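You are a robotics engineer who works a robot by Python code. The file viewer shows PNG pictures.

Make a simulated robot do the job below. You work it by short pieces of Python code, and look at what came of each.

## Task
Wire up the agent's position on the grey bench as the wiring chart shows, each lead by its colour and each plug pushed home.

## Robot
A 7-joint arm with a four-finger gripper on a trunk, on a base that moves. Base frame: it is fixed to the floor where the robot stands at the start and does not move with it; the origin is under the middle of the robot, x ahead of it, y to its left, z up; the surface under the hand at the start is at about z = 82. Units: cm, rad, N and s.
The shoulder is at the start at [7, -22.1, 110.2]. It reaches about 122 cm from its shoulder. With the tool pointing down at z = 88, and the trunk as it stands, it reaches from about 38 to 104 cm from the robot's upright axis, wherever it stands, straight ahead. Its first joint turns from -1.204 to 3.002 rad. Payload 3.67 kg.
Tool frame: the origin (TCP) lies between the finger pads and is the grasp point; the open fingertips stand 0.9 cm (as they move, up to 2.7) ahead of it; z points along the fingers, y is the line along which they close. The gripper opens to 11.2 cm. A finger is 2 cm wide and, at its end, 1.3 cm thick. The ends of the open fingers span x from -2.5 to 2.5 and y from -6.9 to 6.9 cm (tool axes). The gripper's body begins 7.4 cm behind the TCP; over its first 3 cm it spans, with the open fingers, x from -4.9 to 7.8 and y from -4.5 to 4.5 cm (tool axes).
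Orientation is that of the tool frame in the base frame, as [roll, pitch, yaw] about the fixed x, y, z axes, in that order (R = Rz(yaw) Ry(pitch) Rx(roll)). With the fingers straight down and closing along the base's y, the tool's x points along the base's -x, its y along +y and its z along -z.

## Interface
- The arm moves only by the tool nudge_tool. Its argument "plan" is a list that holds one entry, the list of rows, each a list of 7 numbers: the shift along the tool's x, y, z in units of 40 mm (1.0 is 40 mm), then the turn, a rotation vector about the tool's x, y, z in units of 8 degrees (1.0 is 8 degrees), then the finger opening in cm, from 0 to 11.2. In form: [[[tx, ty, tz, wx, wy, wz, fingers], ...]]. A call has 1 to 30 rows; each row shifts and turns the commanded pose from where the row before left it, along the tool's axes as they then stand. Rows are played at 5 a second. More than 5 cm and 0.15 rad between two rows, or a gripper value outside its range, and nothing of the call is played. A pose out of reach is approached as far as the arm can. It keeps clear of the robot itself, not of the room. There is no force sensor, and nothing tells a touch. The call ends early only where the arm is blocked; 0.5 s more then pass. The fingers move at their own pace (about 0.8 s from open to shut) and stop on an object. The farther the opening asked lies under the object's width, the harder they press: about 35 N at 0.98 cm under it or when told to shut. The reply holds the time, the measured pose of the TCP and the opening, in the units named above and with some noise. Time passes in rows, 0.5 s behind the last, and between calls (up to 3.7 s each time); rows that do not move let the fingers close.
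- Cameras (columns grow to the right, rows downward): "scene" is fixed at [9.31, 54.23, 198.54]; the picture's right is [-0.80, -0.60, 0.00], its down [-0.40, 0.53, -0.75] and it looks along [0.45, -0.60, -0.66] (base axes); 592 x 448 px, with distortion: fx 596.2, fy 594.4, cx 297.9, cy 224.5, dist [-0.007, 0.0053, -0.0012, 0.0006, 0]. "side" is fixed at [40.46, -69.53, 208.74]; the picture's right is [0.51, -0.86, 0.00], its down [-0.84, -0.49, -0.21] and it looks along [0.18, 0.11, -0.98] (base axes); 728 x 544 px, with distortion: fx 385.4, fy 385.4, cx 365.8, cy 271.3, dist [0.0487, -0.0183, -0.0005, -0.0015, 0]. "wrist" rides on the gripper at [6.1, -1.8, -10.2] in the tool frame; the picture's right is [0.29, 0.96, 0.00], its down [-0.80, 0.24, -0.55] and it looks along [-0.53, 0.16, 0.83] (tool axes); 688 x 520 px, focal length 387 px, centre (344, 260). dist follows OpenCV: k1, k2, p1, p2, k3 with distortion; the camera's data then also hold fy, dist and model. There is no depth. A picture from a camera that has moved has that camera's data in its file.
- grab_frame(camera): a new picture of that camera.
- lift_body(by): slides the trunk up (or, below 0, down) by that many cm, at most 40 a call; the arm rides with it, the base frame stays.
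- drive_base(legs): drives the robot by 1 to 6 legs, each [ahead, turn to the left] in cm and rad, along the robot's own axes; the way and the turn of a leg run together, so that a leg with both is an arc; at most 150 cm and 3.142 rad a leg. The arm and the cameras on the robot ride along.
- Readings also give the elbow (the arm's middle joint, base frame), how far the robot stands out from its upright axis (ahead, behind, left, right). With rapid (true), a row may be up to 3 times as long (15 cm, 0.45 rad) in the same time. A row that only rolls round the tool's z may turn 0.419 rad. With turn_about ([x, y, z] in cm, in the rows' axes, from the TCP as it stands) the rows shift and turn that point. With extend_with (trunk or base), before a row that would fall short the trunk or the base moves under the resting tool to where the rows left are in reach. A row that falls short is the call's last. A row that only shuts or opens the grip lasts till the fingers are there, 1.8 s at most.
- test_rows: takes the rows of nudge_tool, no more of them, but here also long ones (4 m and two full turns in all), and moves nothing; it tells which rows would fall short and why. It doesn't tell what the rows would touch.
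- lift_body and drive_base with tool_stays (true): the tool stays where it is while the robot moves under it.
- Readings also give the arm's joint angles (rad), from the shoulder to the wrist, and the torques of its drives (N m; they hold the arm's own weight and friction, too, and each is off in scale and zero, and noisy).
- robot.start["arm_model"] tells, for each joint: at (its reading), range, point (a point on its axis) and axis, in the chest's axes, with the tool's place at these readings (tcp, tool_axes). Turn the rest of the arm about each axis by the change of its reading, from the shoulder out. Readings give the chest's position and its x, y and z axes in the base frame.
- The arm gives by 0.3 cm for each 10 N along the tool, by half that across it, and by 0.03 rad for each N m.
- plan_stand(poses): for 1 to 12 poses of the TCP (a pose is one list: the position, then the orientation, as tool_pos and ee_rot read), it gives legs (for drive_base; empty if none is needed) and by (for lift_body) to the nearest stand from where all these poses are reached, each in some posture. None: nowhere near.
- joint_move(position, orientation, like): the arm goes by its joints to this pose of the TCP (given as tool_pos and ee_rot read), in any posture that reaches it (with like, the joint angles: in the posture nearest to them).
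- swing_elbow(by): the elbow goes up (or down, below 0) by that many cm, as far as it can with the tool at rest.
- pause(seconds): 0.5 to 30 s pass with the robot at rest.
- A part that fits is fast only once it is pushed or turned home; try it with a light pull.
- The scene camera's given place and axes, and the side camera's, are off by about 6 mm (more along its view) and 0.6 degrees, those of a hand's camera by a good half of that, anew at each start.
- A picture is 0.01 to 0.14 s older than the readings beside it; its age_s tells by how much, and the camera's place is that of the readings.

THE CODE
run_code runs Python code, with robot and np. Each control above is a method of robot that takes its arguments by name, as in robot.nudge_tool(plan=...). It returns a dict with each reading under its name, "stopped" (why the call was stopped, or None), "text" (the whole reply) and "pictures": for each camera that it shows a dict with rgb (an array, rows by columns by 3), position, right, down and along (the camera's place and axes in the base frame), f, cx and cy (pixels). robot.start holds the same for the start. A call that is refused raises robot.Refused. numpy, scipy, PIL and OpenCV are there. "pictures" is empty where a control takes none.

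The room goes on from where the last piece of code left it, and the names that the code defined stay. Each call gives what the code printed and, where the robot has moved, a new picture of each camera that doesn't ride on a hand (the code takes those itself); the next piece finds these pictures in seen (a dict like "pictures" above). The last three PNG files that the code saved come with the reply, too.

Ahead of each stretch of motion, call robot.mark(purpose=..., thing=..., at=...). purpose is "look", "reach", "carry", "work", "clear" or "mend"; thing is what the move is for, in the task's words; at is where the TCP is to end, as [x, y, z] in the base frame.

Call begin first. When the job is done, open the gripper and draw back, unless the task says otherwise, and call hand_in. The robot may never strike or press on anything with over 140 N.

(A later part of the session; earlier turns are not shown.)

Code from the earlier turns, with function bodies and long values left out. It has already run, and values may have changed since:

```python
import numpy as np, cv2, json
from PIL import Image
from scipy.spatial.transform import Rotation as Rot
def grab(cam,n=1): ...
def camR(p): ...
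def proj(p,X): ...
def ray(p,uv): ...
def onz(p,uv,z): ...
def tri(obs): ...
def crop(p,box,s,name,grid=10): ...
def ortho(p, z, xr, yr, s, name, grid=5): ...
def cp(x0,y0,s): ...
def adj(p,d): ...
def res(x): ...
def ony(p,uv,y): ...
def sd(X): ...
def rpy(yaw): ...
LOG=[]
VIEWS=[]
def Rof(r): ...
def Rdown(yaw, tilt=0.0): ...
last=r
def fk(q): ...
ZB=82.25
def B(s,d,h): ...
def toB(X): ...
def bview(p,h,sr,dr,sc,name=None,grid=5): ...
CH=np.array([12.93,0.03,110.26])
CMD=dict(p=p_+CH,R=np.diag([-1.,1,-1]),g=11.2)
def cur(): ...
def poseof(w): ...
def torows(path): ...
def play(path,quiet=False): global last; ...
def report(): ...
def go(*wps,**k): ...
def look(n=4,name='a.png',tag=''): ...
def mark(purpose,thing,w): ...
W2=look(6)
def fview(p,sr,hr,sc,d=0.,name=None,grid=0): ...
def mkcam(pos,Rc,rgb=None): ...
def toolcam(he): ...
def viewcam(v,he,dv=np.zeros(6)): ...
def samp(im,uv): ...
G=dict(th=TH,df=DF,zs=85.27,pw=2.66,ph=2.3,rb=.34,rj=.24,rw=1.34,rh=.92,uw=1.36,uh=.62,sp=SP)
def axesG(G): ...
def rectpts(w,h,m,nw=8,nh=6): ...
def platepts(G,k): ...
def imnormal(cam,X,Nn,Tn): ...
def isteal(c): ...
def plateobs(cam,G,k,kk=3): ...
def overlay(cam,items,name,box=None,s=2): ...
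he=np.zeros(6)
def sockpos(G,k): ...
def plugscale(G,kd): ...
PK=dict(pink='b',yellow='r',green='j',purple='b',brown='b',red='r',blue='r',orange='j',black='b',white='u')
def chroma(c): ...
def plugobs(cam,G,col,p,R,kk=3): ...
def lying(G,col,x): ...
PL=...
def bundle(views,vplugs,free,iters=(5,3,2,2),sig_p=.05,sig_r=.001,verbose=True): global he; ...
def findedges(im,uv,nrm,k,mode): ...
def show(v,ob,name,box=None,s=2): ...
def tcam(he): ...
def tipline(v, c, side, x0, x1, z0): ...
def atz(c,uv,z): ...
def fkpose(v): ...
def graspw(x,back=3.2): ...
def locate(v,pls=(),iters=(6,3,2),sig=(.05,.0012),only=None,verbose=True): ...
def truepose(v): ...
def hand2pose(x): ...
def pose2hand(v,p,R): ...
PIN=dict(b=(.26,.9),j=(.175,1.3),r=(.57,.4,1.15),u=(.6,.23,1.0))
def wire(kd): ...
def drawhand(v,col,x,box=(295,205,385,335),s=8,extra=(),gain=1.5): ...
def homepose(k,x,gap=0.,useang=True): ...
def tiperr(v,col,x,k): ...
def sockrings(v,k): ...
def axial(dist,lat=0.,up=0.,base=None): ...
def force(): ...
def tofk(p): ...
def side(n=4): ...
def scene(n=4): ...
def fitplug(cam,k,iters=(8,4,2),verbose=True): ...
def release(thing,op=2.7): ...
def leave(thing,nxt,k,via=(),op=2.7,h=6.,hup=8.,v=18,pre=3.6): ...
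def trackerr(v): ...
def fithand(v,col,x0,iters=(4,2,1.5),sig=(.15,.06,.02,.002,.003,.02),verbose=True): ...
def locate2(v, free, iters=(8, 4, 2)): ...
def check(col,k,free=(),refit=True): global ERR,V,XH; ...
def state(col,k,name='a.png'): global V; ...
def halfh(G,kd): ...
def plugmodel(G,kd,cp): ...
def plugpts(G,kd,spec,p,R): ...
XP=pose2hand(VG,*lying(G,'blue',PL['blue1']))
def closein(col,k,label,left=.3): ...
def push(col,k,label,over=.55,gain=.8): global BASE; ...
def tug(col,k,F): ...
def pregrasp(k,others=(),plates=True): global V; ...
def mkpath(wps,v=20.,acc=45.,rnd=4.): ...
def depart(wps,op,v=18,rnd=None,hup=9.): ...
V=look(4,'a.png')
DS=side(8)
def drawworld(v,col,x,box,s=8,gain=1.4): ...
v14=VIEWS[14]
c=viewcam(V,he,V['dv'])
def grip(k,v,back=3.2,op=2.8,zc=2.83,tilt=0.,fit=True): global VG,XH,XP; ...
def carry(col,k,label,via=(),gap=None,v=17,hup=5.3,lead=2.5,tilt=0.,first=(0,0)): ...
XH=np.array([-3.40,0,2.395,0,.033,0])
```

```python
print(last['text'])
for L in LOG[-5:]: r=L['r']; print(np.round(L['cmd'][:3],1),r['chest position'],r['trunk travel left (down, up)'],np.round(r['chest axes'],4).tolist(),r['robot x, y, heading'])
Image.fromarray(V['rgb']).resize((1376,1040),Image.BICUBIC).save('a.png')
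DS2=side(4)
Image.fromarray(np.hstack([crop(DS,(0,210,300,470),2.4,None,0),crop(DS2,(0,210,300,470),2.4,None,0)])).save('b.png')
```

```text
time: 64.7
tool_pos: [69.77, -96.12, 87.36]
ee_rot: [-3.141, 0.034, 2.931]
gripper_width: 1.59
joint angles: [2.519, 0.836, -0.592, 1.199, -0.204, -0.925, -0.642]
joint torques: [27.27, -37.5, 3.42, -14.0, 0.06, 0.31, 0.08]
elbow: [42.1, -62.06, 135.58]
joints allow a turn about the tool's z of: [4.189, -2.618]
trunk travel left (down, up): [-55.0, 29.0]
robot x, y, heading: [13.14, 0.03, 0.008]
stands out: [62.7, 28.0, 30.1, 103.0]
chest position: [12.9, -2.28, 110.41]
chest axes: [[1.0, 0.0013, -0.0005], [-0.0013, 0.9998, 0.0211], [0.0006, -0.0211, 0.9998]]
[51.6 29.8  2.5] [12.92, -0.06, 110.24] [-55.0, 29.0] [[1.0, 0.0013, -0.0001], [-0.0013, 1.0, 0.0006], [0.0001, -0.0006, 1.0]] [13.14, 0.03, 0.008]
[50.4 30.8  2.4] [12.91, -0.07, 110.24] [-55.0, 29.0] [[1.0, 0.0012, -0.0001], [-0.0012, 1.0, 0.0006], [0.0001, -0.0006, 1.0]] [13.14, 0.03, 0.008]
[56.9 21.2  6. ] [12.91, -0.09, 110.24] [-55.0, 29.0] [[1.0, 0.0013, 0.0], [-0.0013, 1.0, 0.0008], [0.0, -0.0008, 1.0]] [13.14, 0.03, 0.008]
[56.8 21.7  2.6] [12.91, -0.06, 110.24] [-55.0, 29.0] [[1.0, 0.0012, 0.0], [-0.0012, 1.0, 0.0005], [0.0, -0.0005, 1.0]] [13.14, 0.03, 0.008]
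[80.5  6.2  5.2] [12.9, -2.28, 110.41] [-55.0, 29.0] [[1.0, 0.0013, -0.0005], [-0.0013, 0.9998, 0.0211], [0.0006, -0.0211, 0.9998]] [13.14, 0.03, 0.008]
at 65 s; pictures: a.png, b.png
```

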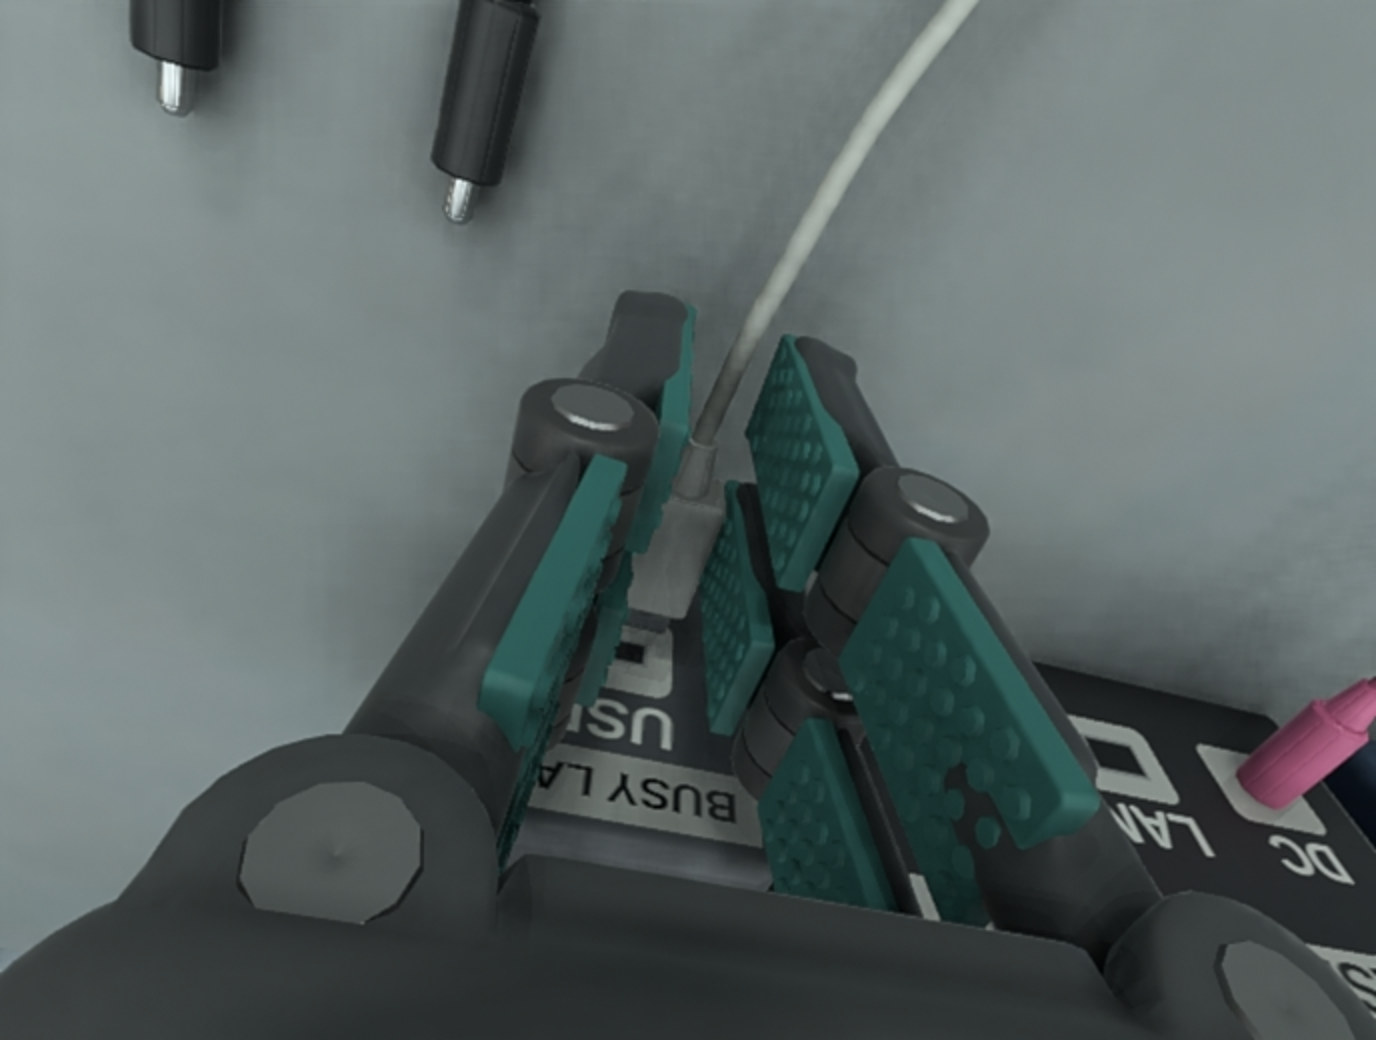

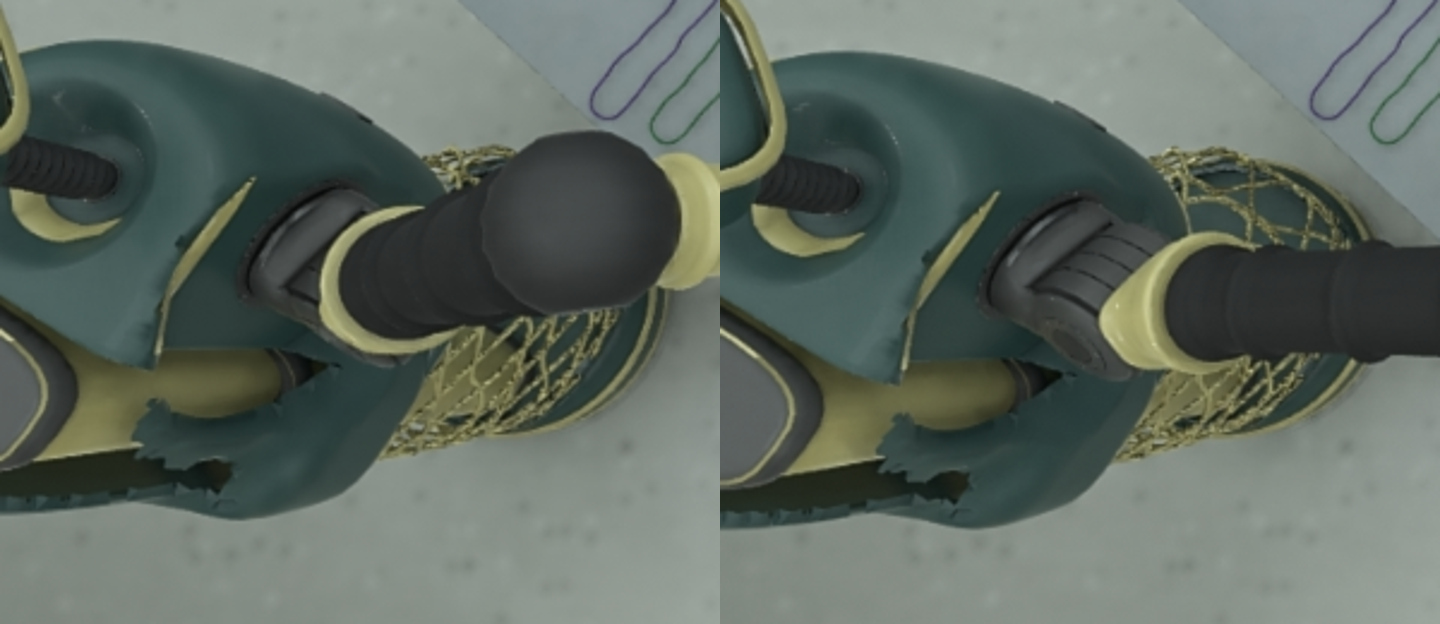

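```python
def chestof(r):
    A=np.array(r['chest axes']).T
    if np.hypot(A[0,2],A[1,2])<.003: return CH,np.eye(3)
    Rc=Rot.from_matrix(A).as_matrix()@Rot.from_euler('xz',[-.0005,-.0013]).as_matrix()
    return np.array(r['chest position'])+np.array([.02,.07,0]),Rc
def fkpose(v):
    if '_fk' not in v:
        p,R=fk(v['q']); c,Rc=(v['ch'],np.eye(3)) if 'ch' in v else (chestof(LOG[v['log']]['r']) if 'log' in v else (CH,np.eye(3)))
        v['_fk']=(Rc@p+c,Rc@R)
    return v['_fk']
def report():
    r=last; pf,Rf=fk(r['joint angles']); c,Rc=chestof(r); pf=Rc@pf+c; Rf=Rc@Rf
    print('t',r['time'],'stopped',r['stopped'],'cmd',np.round(cur(),2),'w',r['gripper_width'],'\n  read-cmd',np.round(toB(np.array(r['tool_pos']))-toB(CMD['p']),2),'fk-cmd',np.round(toB(pf)-toB(CMD['p']),2),'rot',np.round(Rot.from_matrix(CMD['R'].T@Rf).as_rotvec(),4),'lean',r['chest axes'][2][:2],'tq',r['joint torques'])
    if r['stopped']: print(r['text'])
def plateobs(cam,G,k,kk=3):
    X,Nn,Tn=platepts(G,k)
    if ((X-cam['position'])@cam['along']).min()<2: return None
    uv,nr=imnormal(cam,X,Nn,Tn)
    o1=findedges(cam['rgb'],uv[:28],nr[:28],kk,'fall'); o2=findedges(cam['rgb'],uv[28:],nr[28:],kk,'rise')
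    off=np.r_[o1[0],o2[0]]; st=np.r_[o1[1],o2[1]]; light=np.r_[o1[2],o2[3]]; dark=np.r_[o1[3],o2[2]]
    ok=(st>8)&(light.mean(1)>80)&(np.ptp(light,axis=1)<20)&(dark.mean(1)<light.mean(1)*.68)&~isteal(dark)&(np.ptp(dark,axis=1)<(62 if k[0] in 'rp' else 16))
    return ok,uv+off[:,None]*nr,nr
report(); V.pop('_fk',None); V['dv']=np.zeros(6)
locate2(V,['sl']); ob=locate(V,sig=(.1,.0015)); show(V,ob,'a.png')
XH2=fithand(V,'white',XH); tiperr(V,'white',XH,'lUSB')
Image.fromarray(drawhand(V,'white',XH,box=(280,235,375,360),s=7,extra=sockrings(V,'lUSB'),gain=1.7)).save('b.png')
```

```text
t 64.7 stopped None cmd [80.48  6.24  5.15 -0.22  2.    0.  ] w 1.59 
  read-cmd [-0.38 -0.44 -0.04] fk-cmd [-0.31 -0.19  0.04] rot [ 0.0004 -0.0003  0.0052] lean [0.0006, -0.0211] tq [27.27, -37.5, 3.42, -14.0, 0.06, 0.31, 0.08]
{'sl': np.float64(80.429)}
locate dv(s,d,h) [-0.06   0.049  0.038] [-0.0013  0.0002  0.0018] rms px 0.17 [('tDC', 23), ('tLAN', 31), ('lUSB', 13)]
in hand [-3.438e+00  1.400e-02  2.394e+00 -0.000e+00  3.300e-02 -1.000e-03] prior [-3.4    0.     2.395  0.     0.033  0.   ] n 8 rms px 0.04
tip: right -0.280 up 0.019 | shoulder gap 1.761 | roll -0.08 pitch(down) -0.13 yaw(left) -0.20
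at 65 s; pictures: a.png, b.png
```

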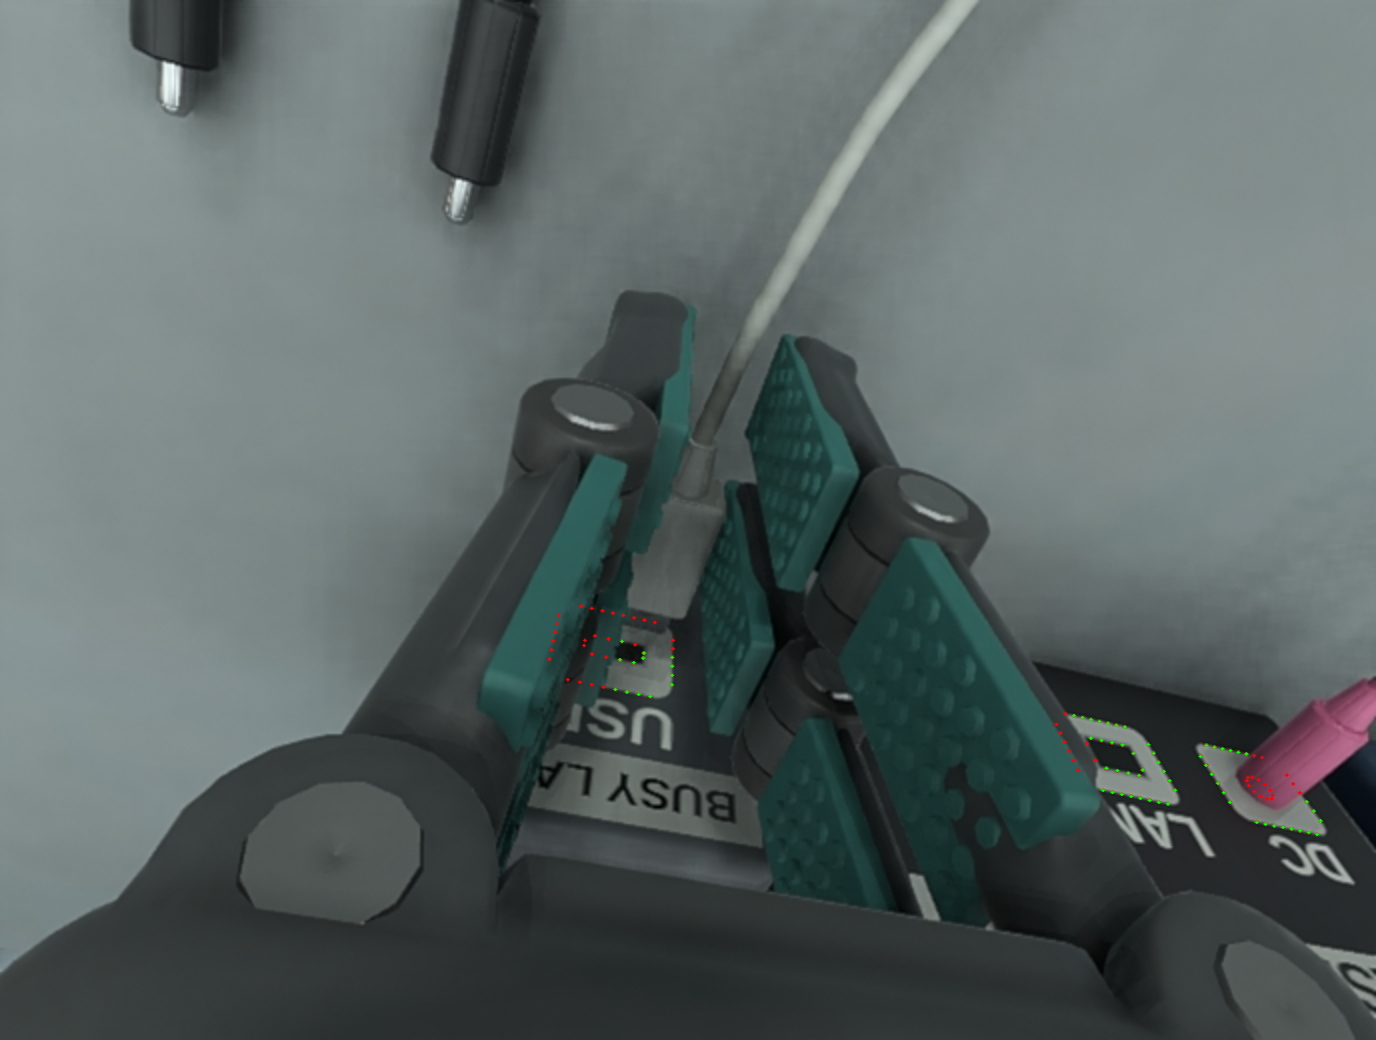

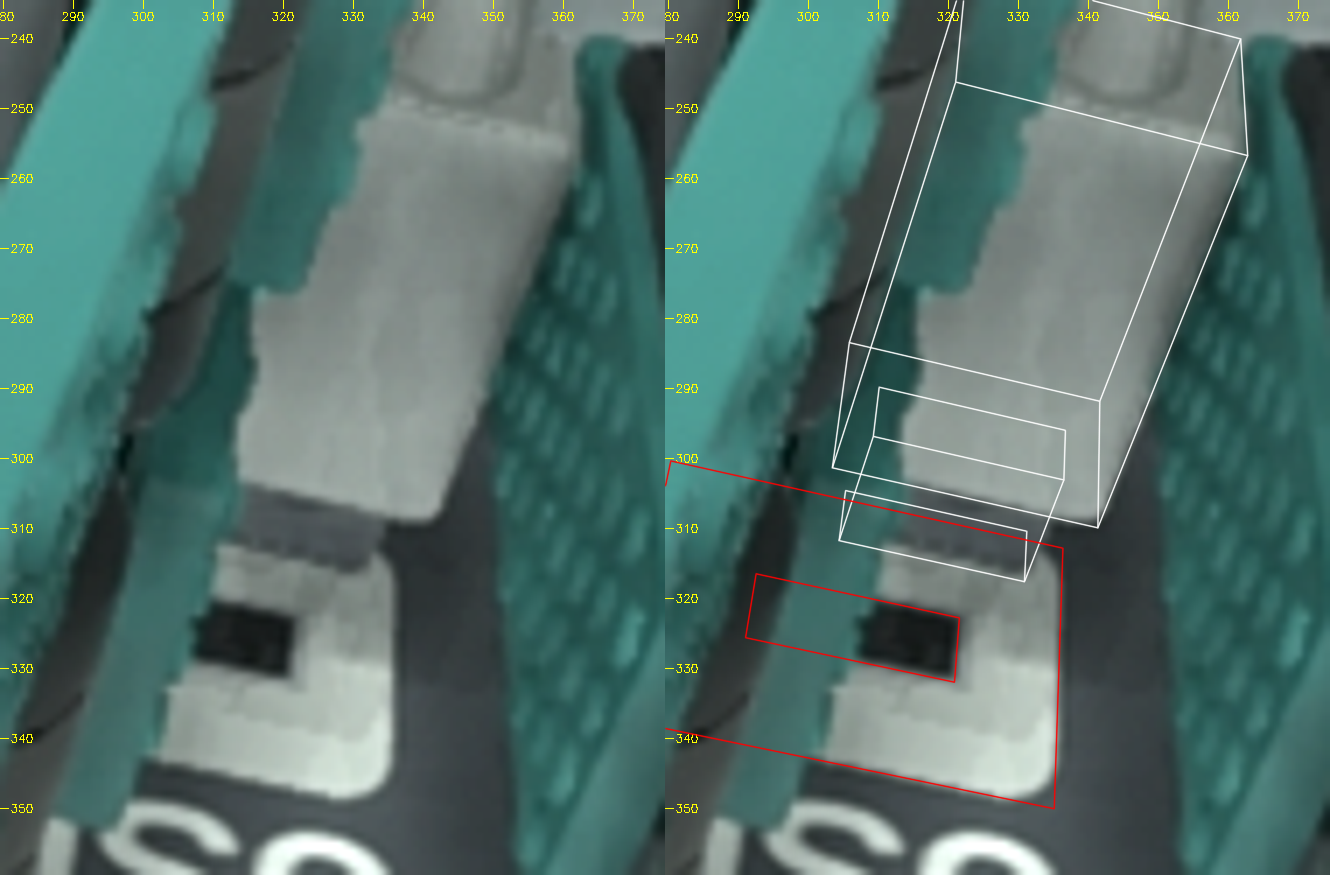

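```python
XH=np.array([-3.425,.008,2.395,0,.033,0]); ERR=tiperr(V,'white',XH,'lUSB')
def closein(col,k,label,left=.3,gain=.85):
    e,ang=ERR; pin=PIN[PK[col]][-1]; w=axial(e[1]-pin-left,-e[0]*gain,-e[2]*gain)
    mark('work','%s lead plug into %s'%(col,label),axial(e[1]-.02,-e[0],-e[2]))
    go(w,v=2.5,acc=10); check(col,k,refit=False)
closein('white','lUSB','busy lamp USB')
```

```text
tip: right -0.288 up 0.020 | shoulder gap 1.736 | roll -0.08 pitch(down) -0.13 yaw(left) -0.20
t 66.3 stopped None cmd [80.73  5.66  5.14 -0.22  2.    0.  ] w 1.59 
  read-cmd [-0.12 -0.16 -0.12] fk-cmd [-0.06 -0.21  0.02] rot [-0.0008 -0.0005  0.0036] lean [0.0003, -0.0193] tq [27.65, -36.94, 4.91, -14.16, -0.21, -0.03, 0.14]
locate dv(s,d,h) [-0.062  0.192 -0.01 ] [0.0005 0.     0.0014] rms px 0.22 [('tDC', 23), ('tLAN', 40), ('lUSB', 10)]
tip: right 0.189 up -0.065 | shoulder gap 1.275 | roll 0.08 pitch(down) -0.13 yaw(left) -0.13
force [-1.3 -0.3]
at 66 s; pictures: scene, side, a.png, b.png
```

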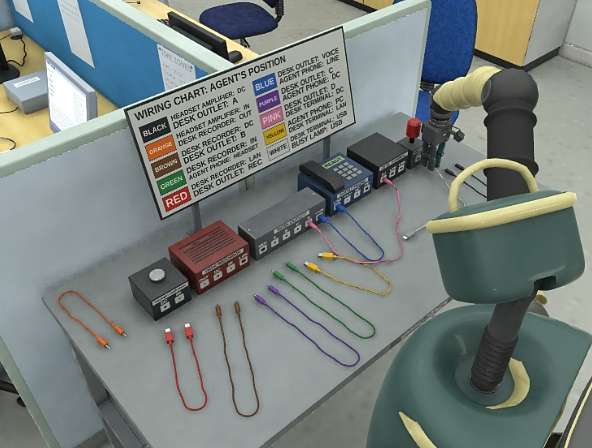

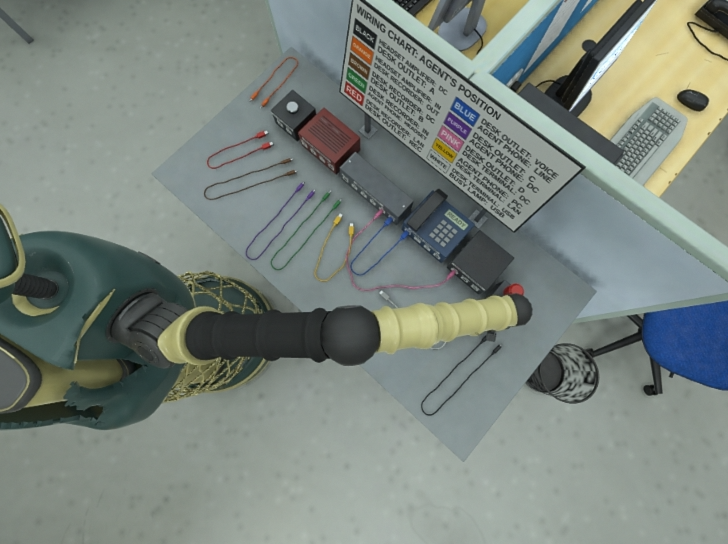

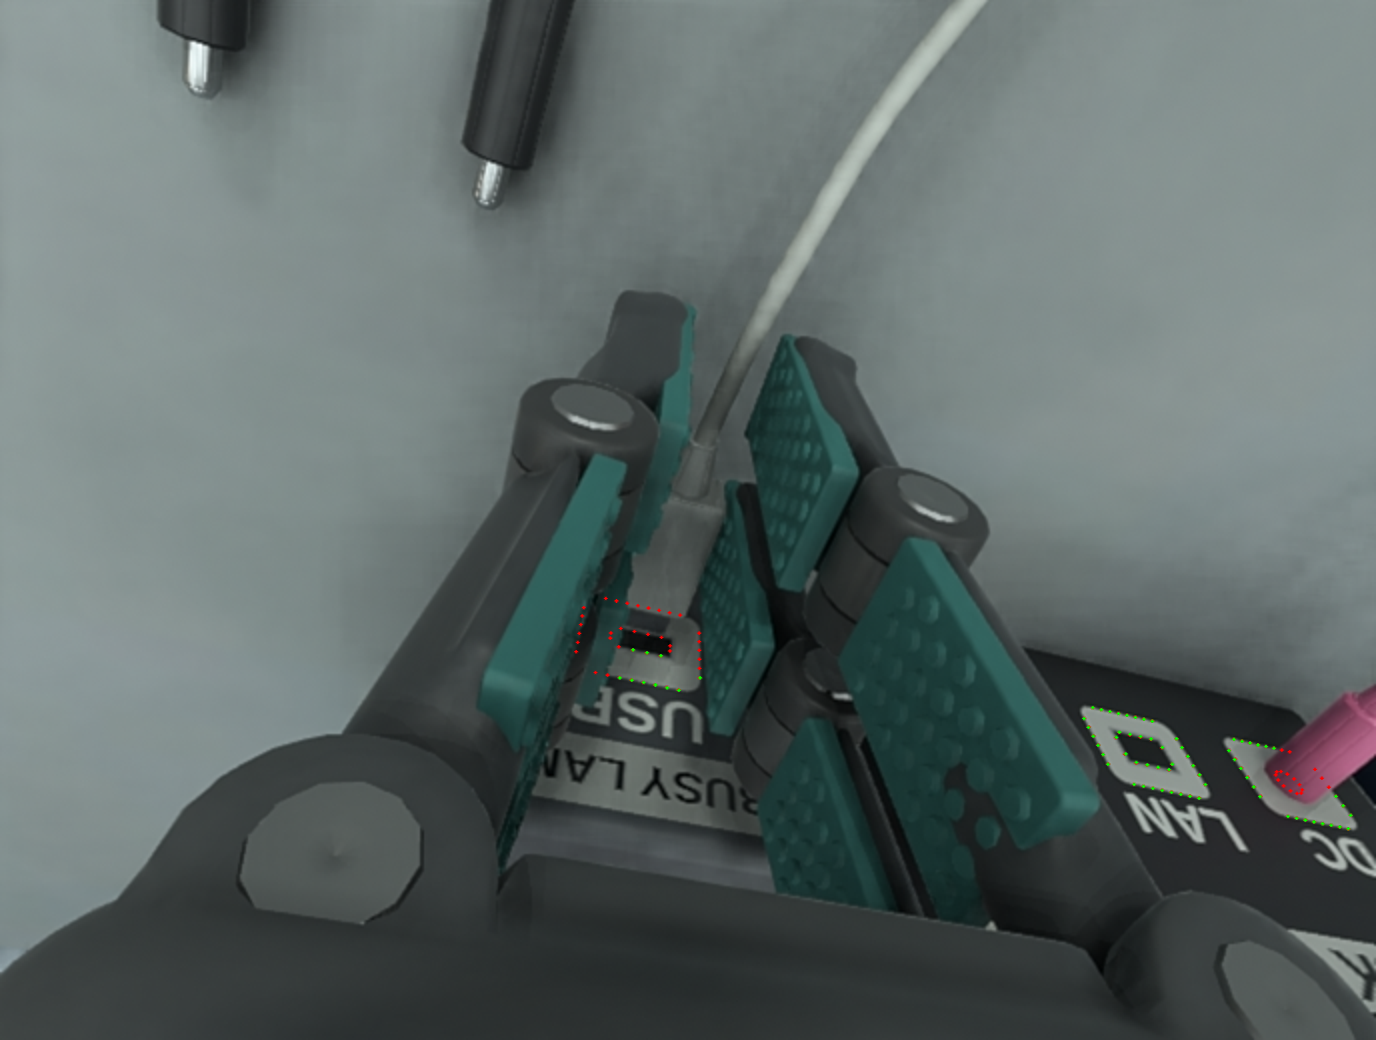

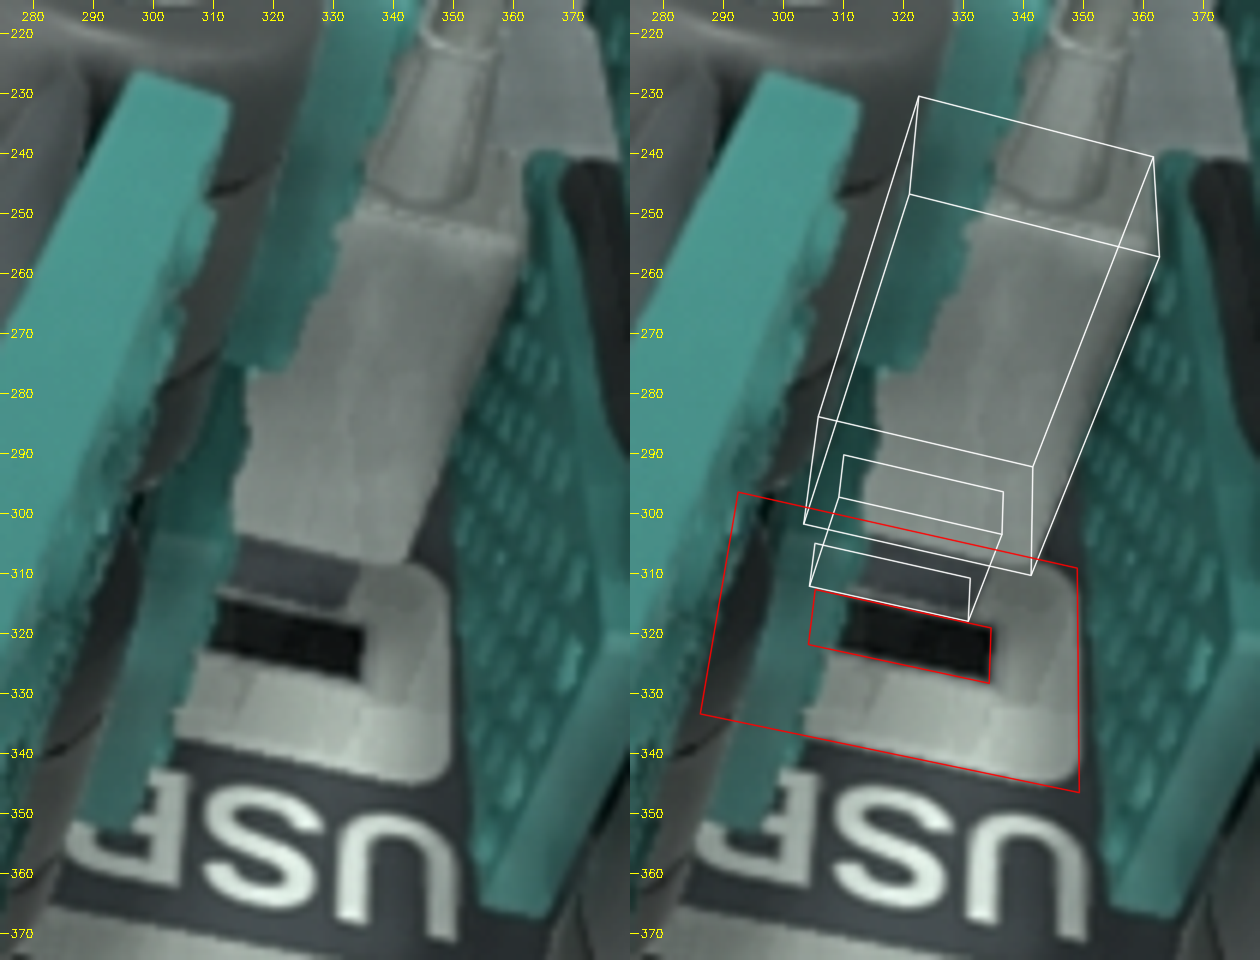

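```python
for i in range(3):
    v=look(1,None); locate(v,sig=(.15,.002),verbose=False); tiperr(v,'white',XH,'lUSB'); print(v['position'],v['age_s'])
check('white','lUSB',refit=False)
```

```text
tip: right 0.205 up -0.048 | shoulder gap 1.294 | roll 0.07 pitch(down) -0.15 yaw(left) -0.15
[ 63.42 -97.25  97.23] 0.094
tip: right 0.205 up -0.048 | shoulder gap 1.294 | roll 0.07 pitch(down) -0.15 yaw(left) -0.15
[ 63.42 -97.25  97.23] 0.094
tip: right 0.206 up -0.047 | shoulder gap 1.294 | roll 0.07 pitch(down) -0.15 yaw(left) -0.15
[ 63.42 -97.25  97.23] 0.094
locate dv(s,d,h) [-0.051  0.199 -0.003] [ 0.0005 -0.      0.0013] rms px 0.22 [('tDC', 23), ('tLAN', 40), ('lUSB', 11)]
tip: right 0.200 up -0.058 | shoulder gap 1.282 | roll 0.08 pitch(down) -0.13 yaw(left) -0.13
force [-1.3 -0.3]
at 66 s; pictures: a.png, b.png
```

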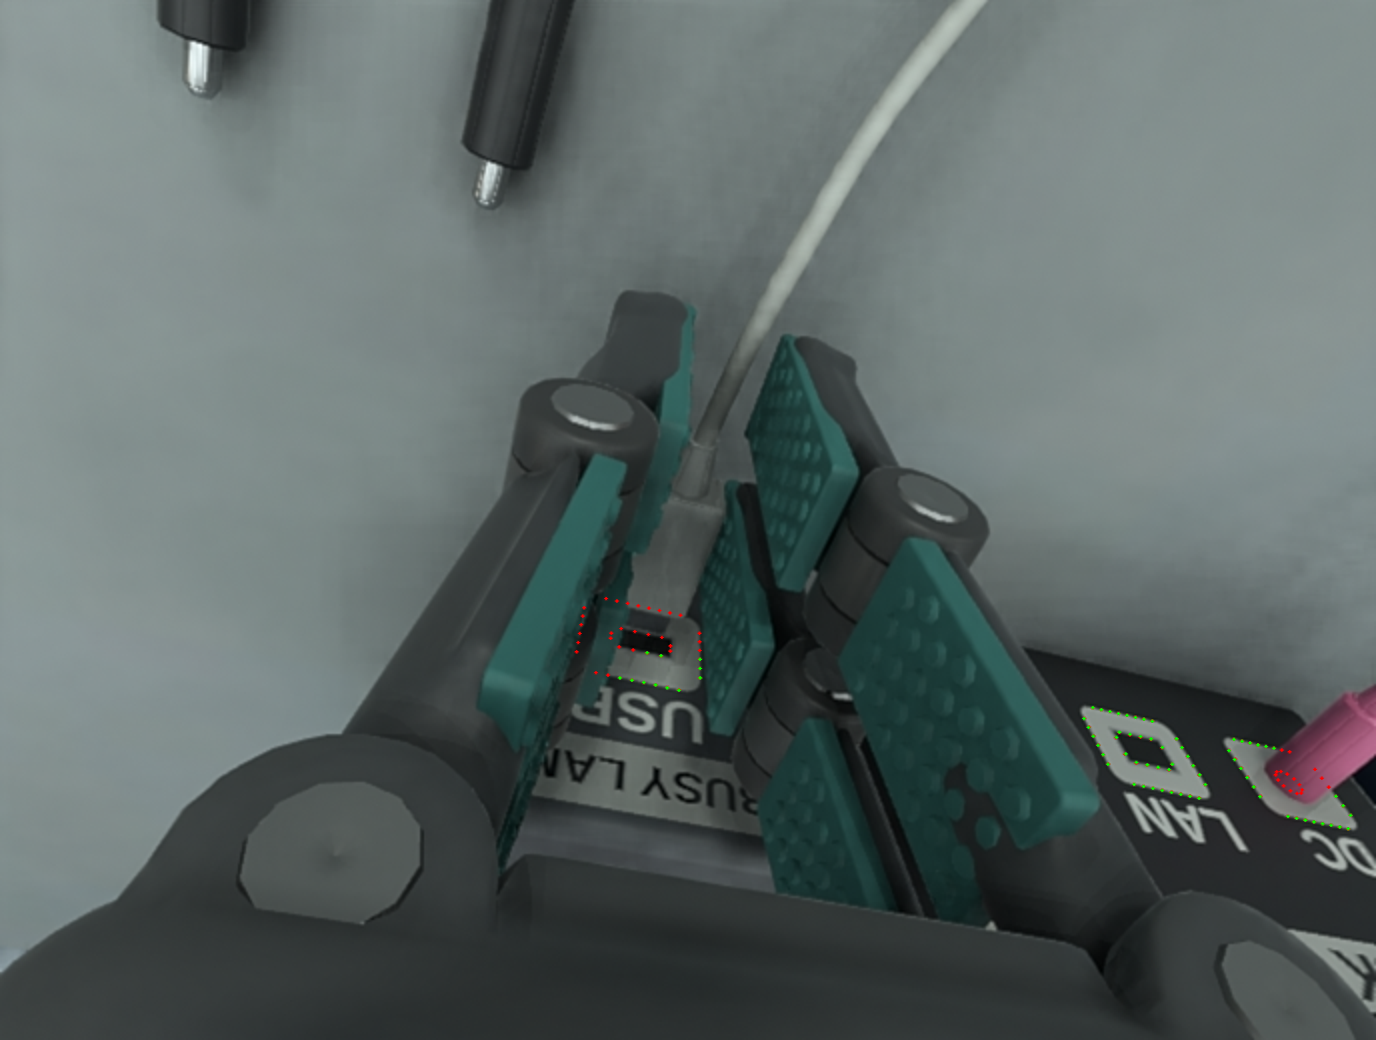

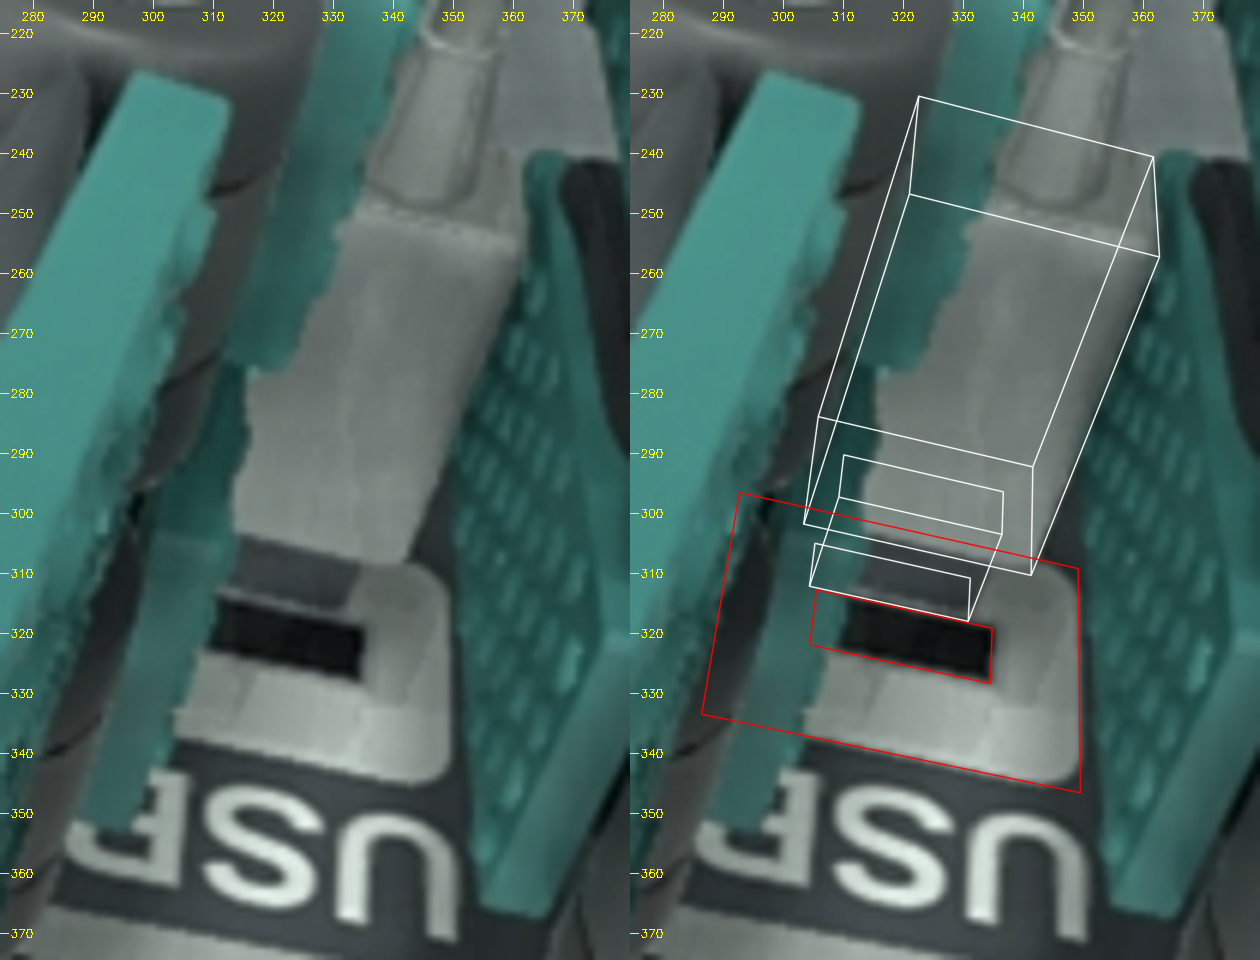

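```python
closein('white','lUSB','busy lamp USB',left=.25,gain=.9)
if abs(ERR[0][0])<.11 and abs(ERR[0][2])<.09:
    e,F=push('white','lUSB','busy lamp USB',over=.55)
    if abs(e[1])<.09 and F[0]>9: tug('white','lUSB',F)
```

```text
t 67.1 stopped None cmd [80.55  5.48  5.19 -0.22  2.    0.  ] w 1.59 
  read-cmd [-0.16 -0.32  0.01] fk-cmd [-0.19 -0.04  0.21] rot [-0.0007 -0.0005  0.0023] lean [0.0002, -0.0187] tq [27.42, -36.9, 4.39, -14.98, 0.03, 0.19, 0.12]
locate dv(s,d,h) [ 0.025  0.073 -0.096] [ 0.0001  0.0002 -0.0001] rms px 0.16 [('tDC', 23), ('tLAN', 40), ('lUSB', 8)]
tip: right -0.024 up 0.094 | shoulder gap 1.141 | roll 0.05 pitch(down) -0.13 yaw(left) -0.14
force [ 0.2 -0.8]
at 67 s; pictures: scene, side, a.png, b.png
```

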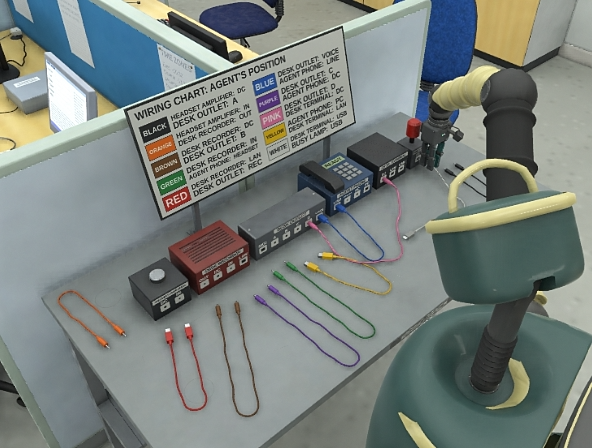

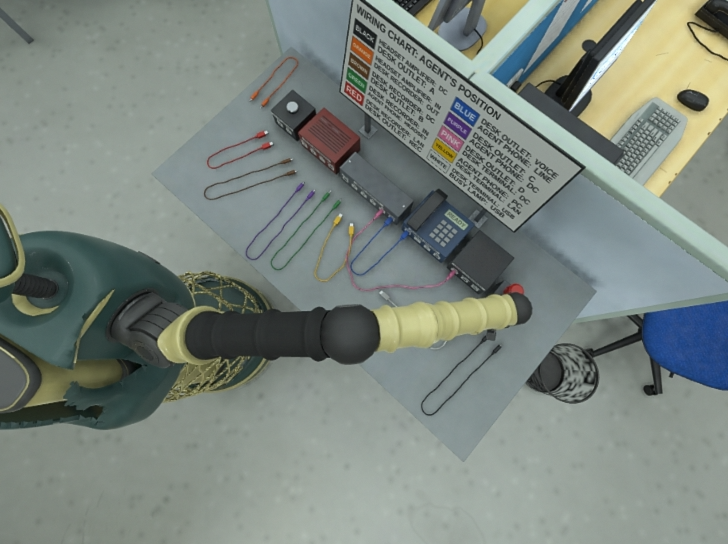

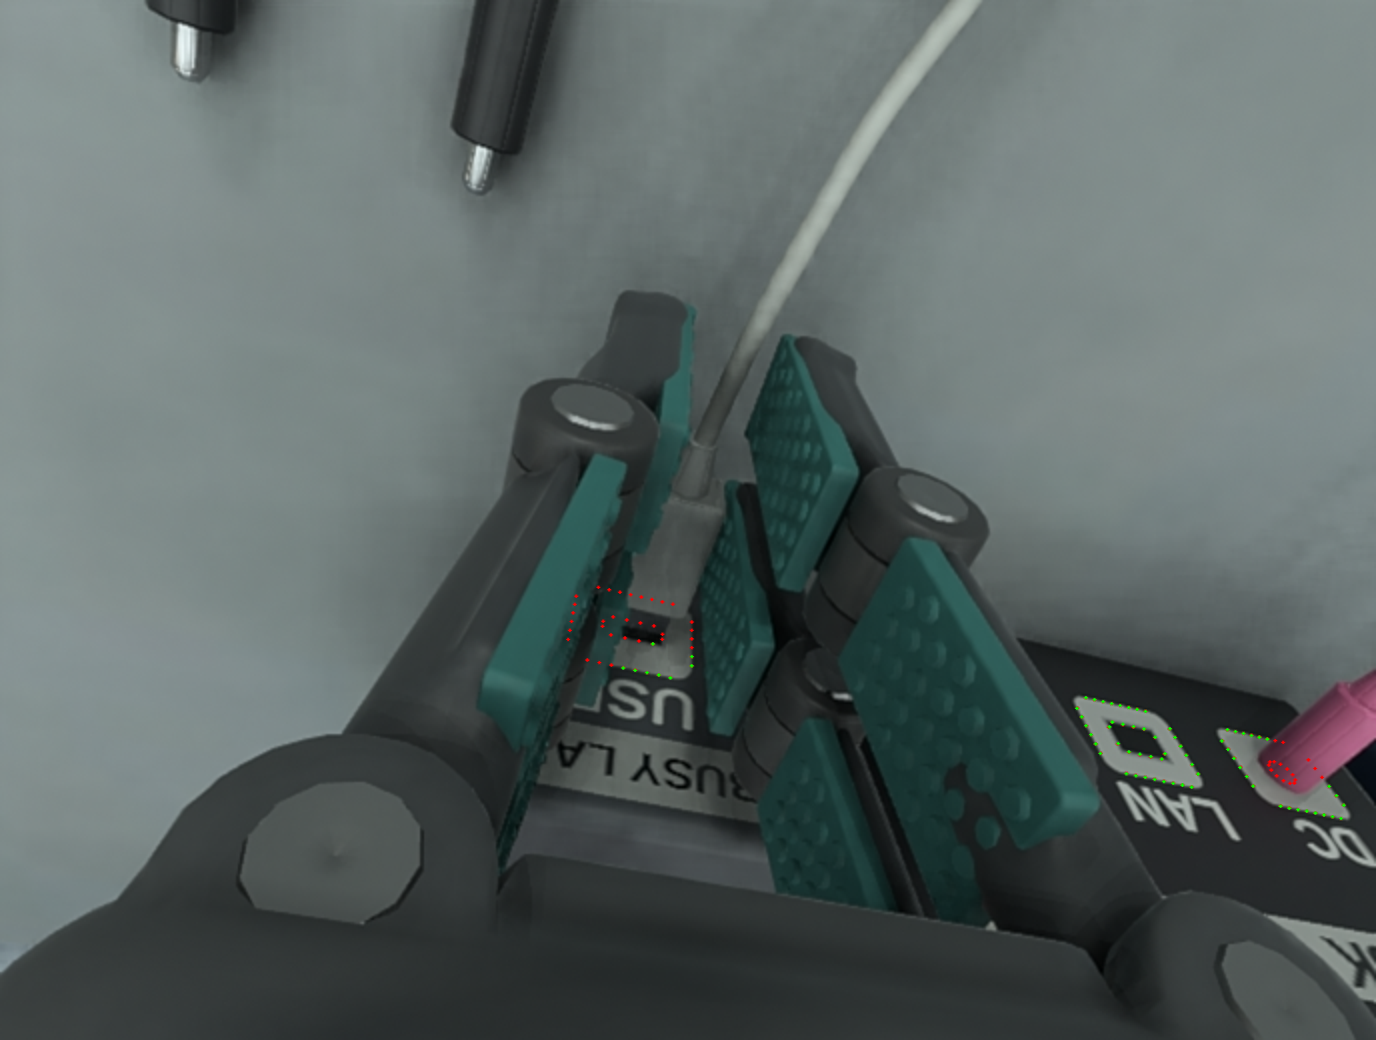

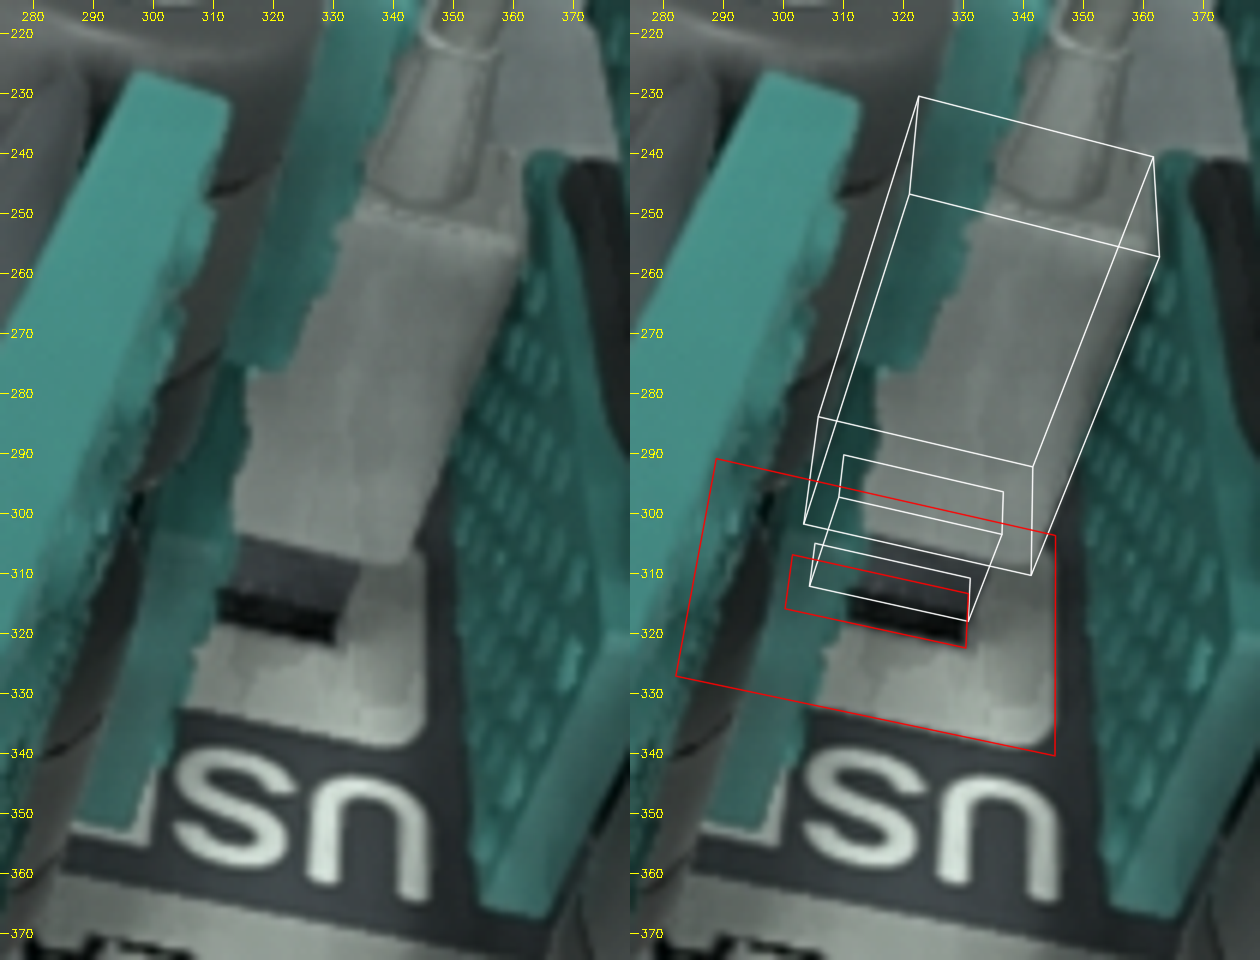

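```python
e,F=push('white','lUSB','busy lamp USB',over=.55,gain=.65)
if abs(e[1])<.09 and F[0]>9: tug('white','lUSB',F)
```

```text
t 68.4 stopped None cmd [80.57  3.79  5.13 -0.22  2.    0.  ] w 1.59 
  read-cmd [-0.1   0.33  0.05] fk-cmd [-0.05  0.35  0.02] rot [-0.      0.0107  0.0041] lean [-0.0006, -0.0133] tq [30.38, -41.26, 9.19, -19.25, 1.54, 2.38, -0.1]
tip: right -0.057 up -0.045 | shoulder gap -0.070 | roll 0.01 pitch(down) 0.47 yaw(left) -0.11
force [11.9 -1.2]
t 69.0 stopped None cmd [80.57  4.59  5.13 -0.22  2.    0.  ] w 1.59 
  read-cmd [-0.11 -0.45  0.  ] fk-cmd [-0.07 -0.41  0.07] rot [ 0.0019 -0.0021  0.0032] lean [0.0003, -0.0126] tq [26.66, -35.27, 4.14, -13.57, 0.0, -0.18, 0.14]
tip: right -0.019 up -0.004 | shoulder gap -0.049 | roll -0.10 pitch(down) -0.21 yaw(left) -0.13
force [-1.1 -1.6]
at 69 s; pictures: scene, side, a.png, b.png
```

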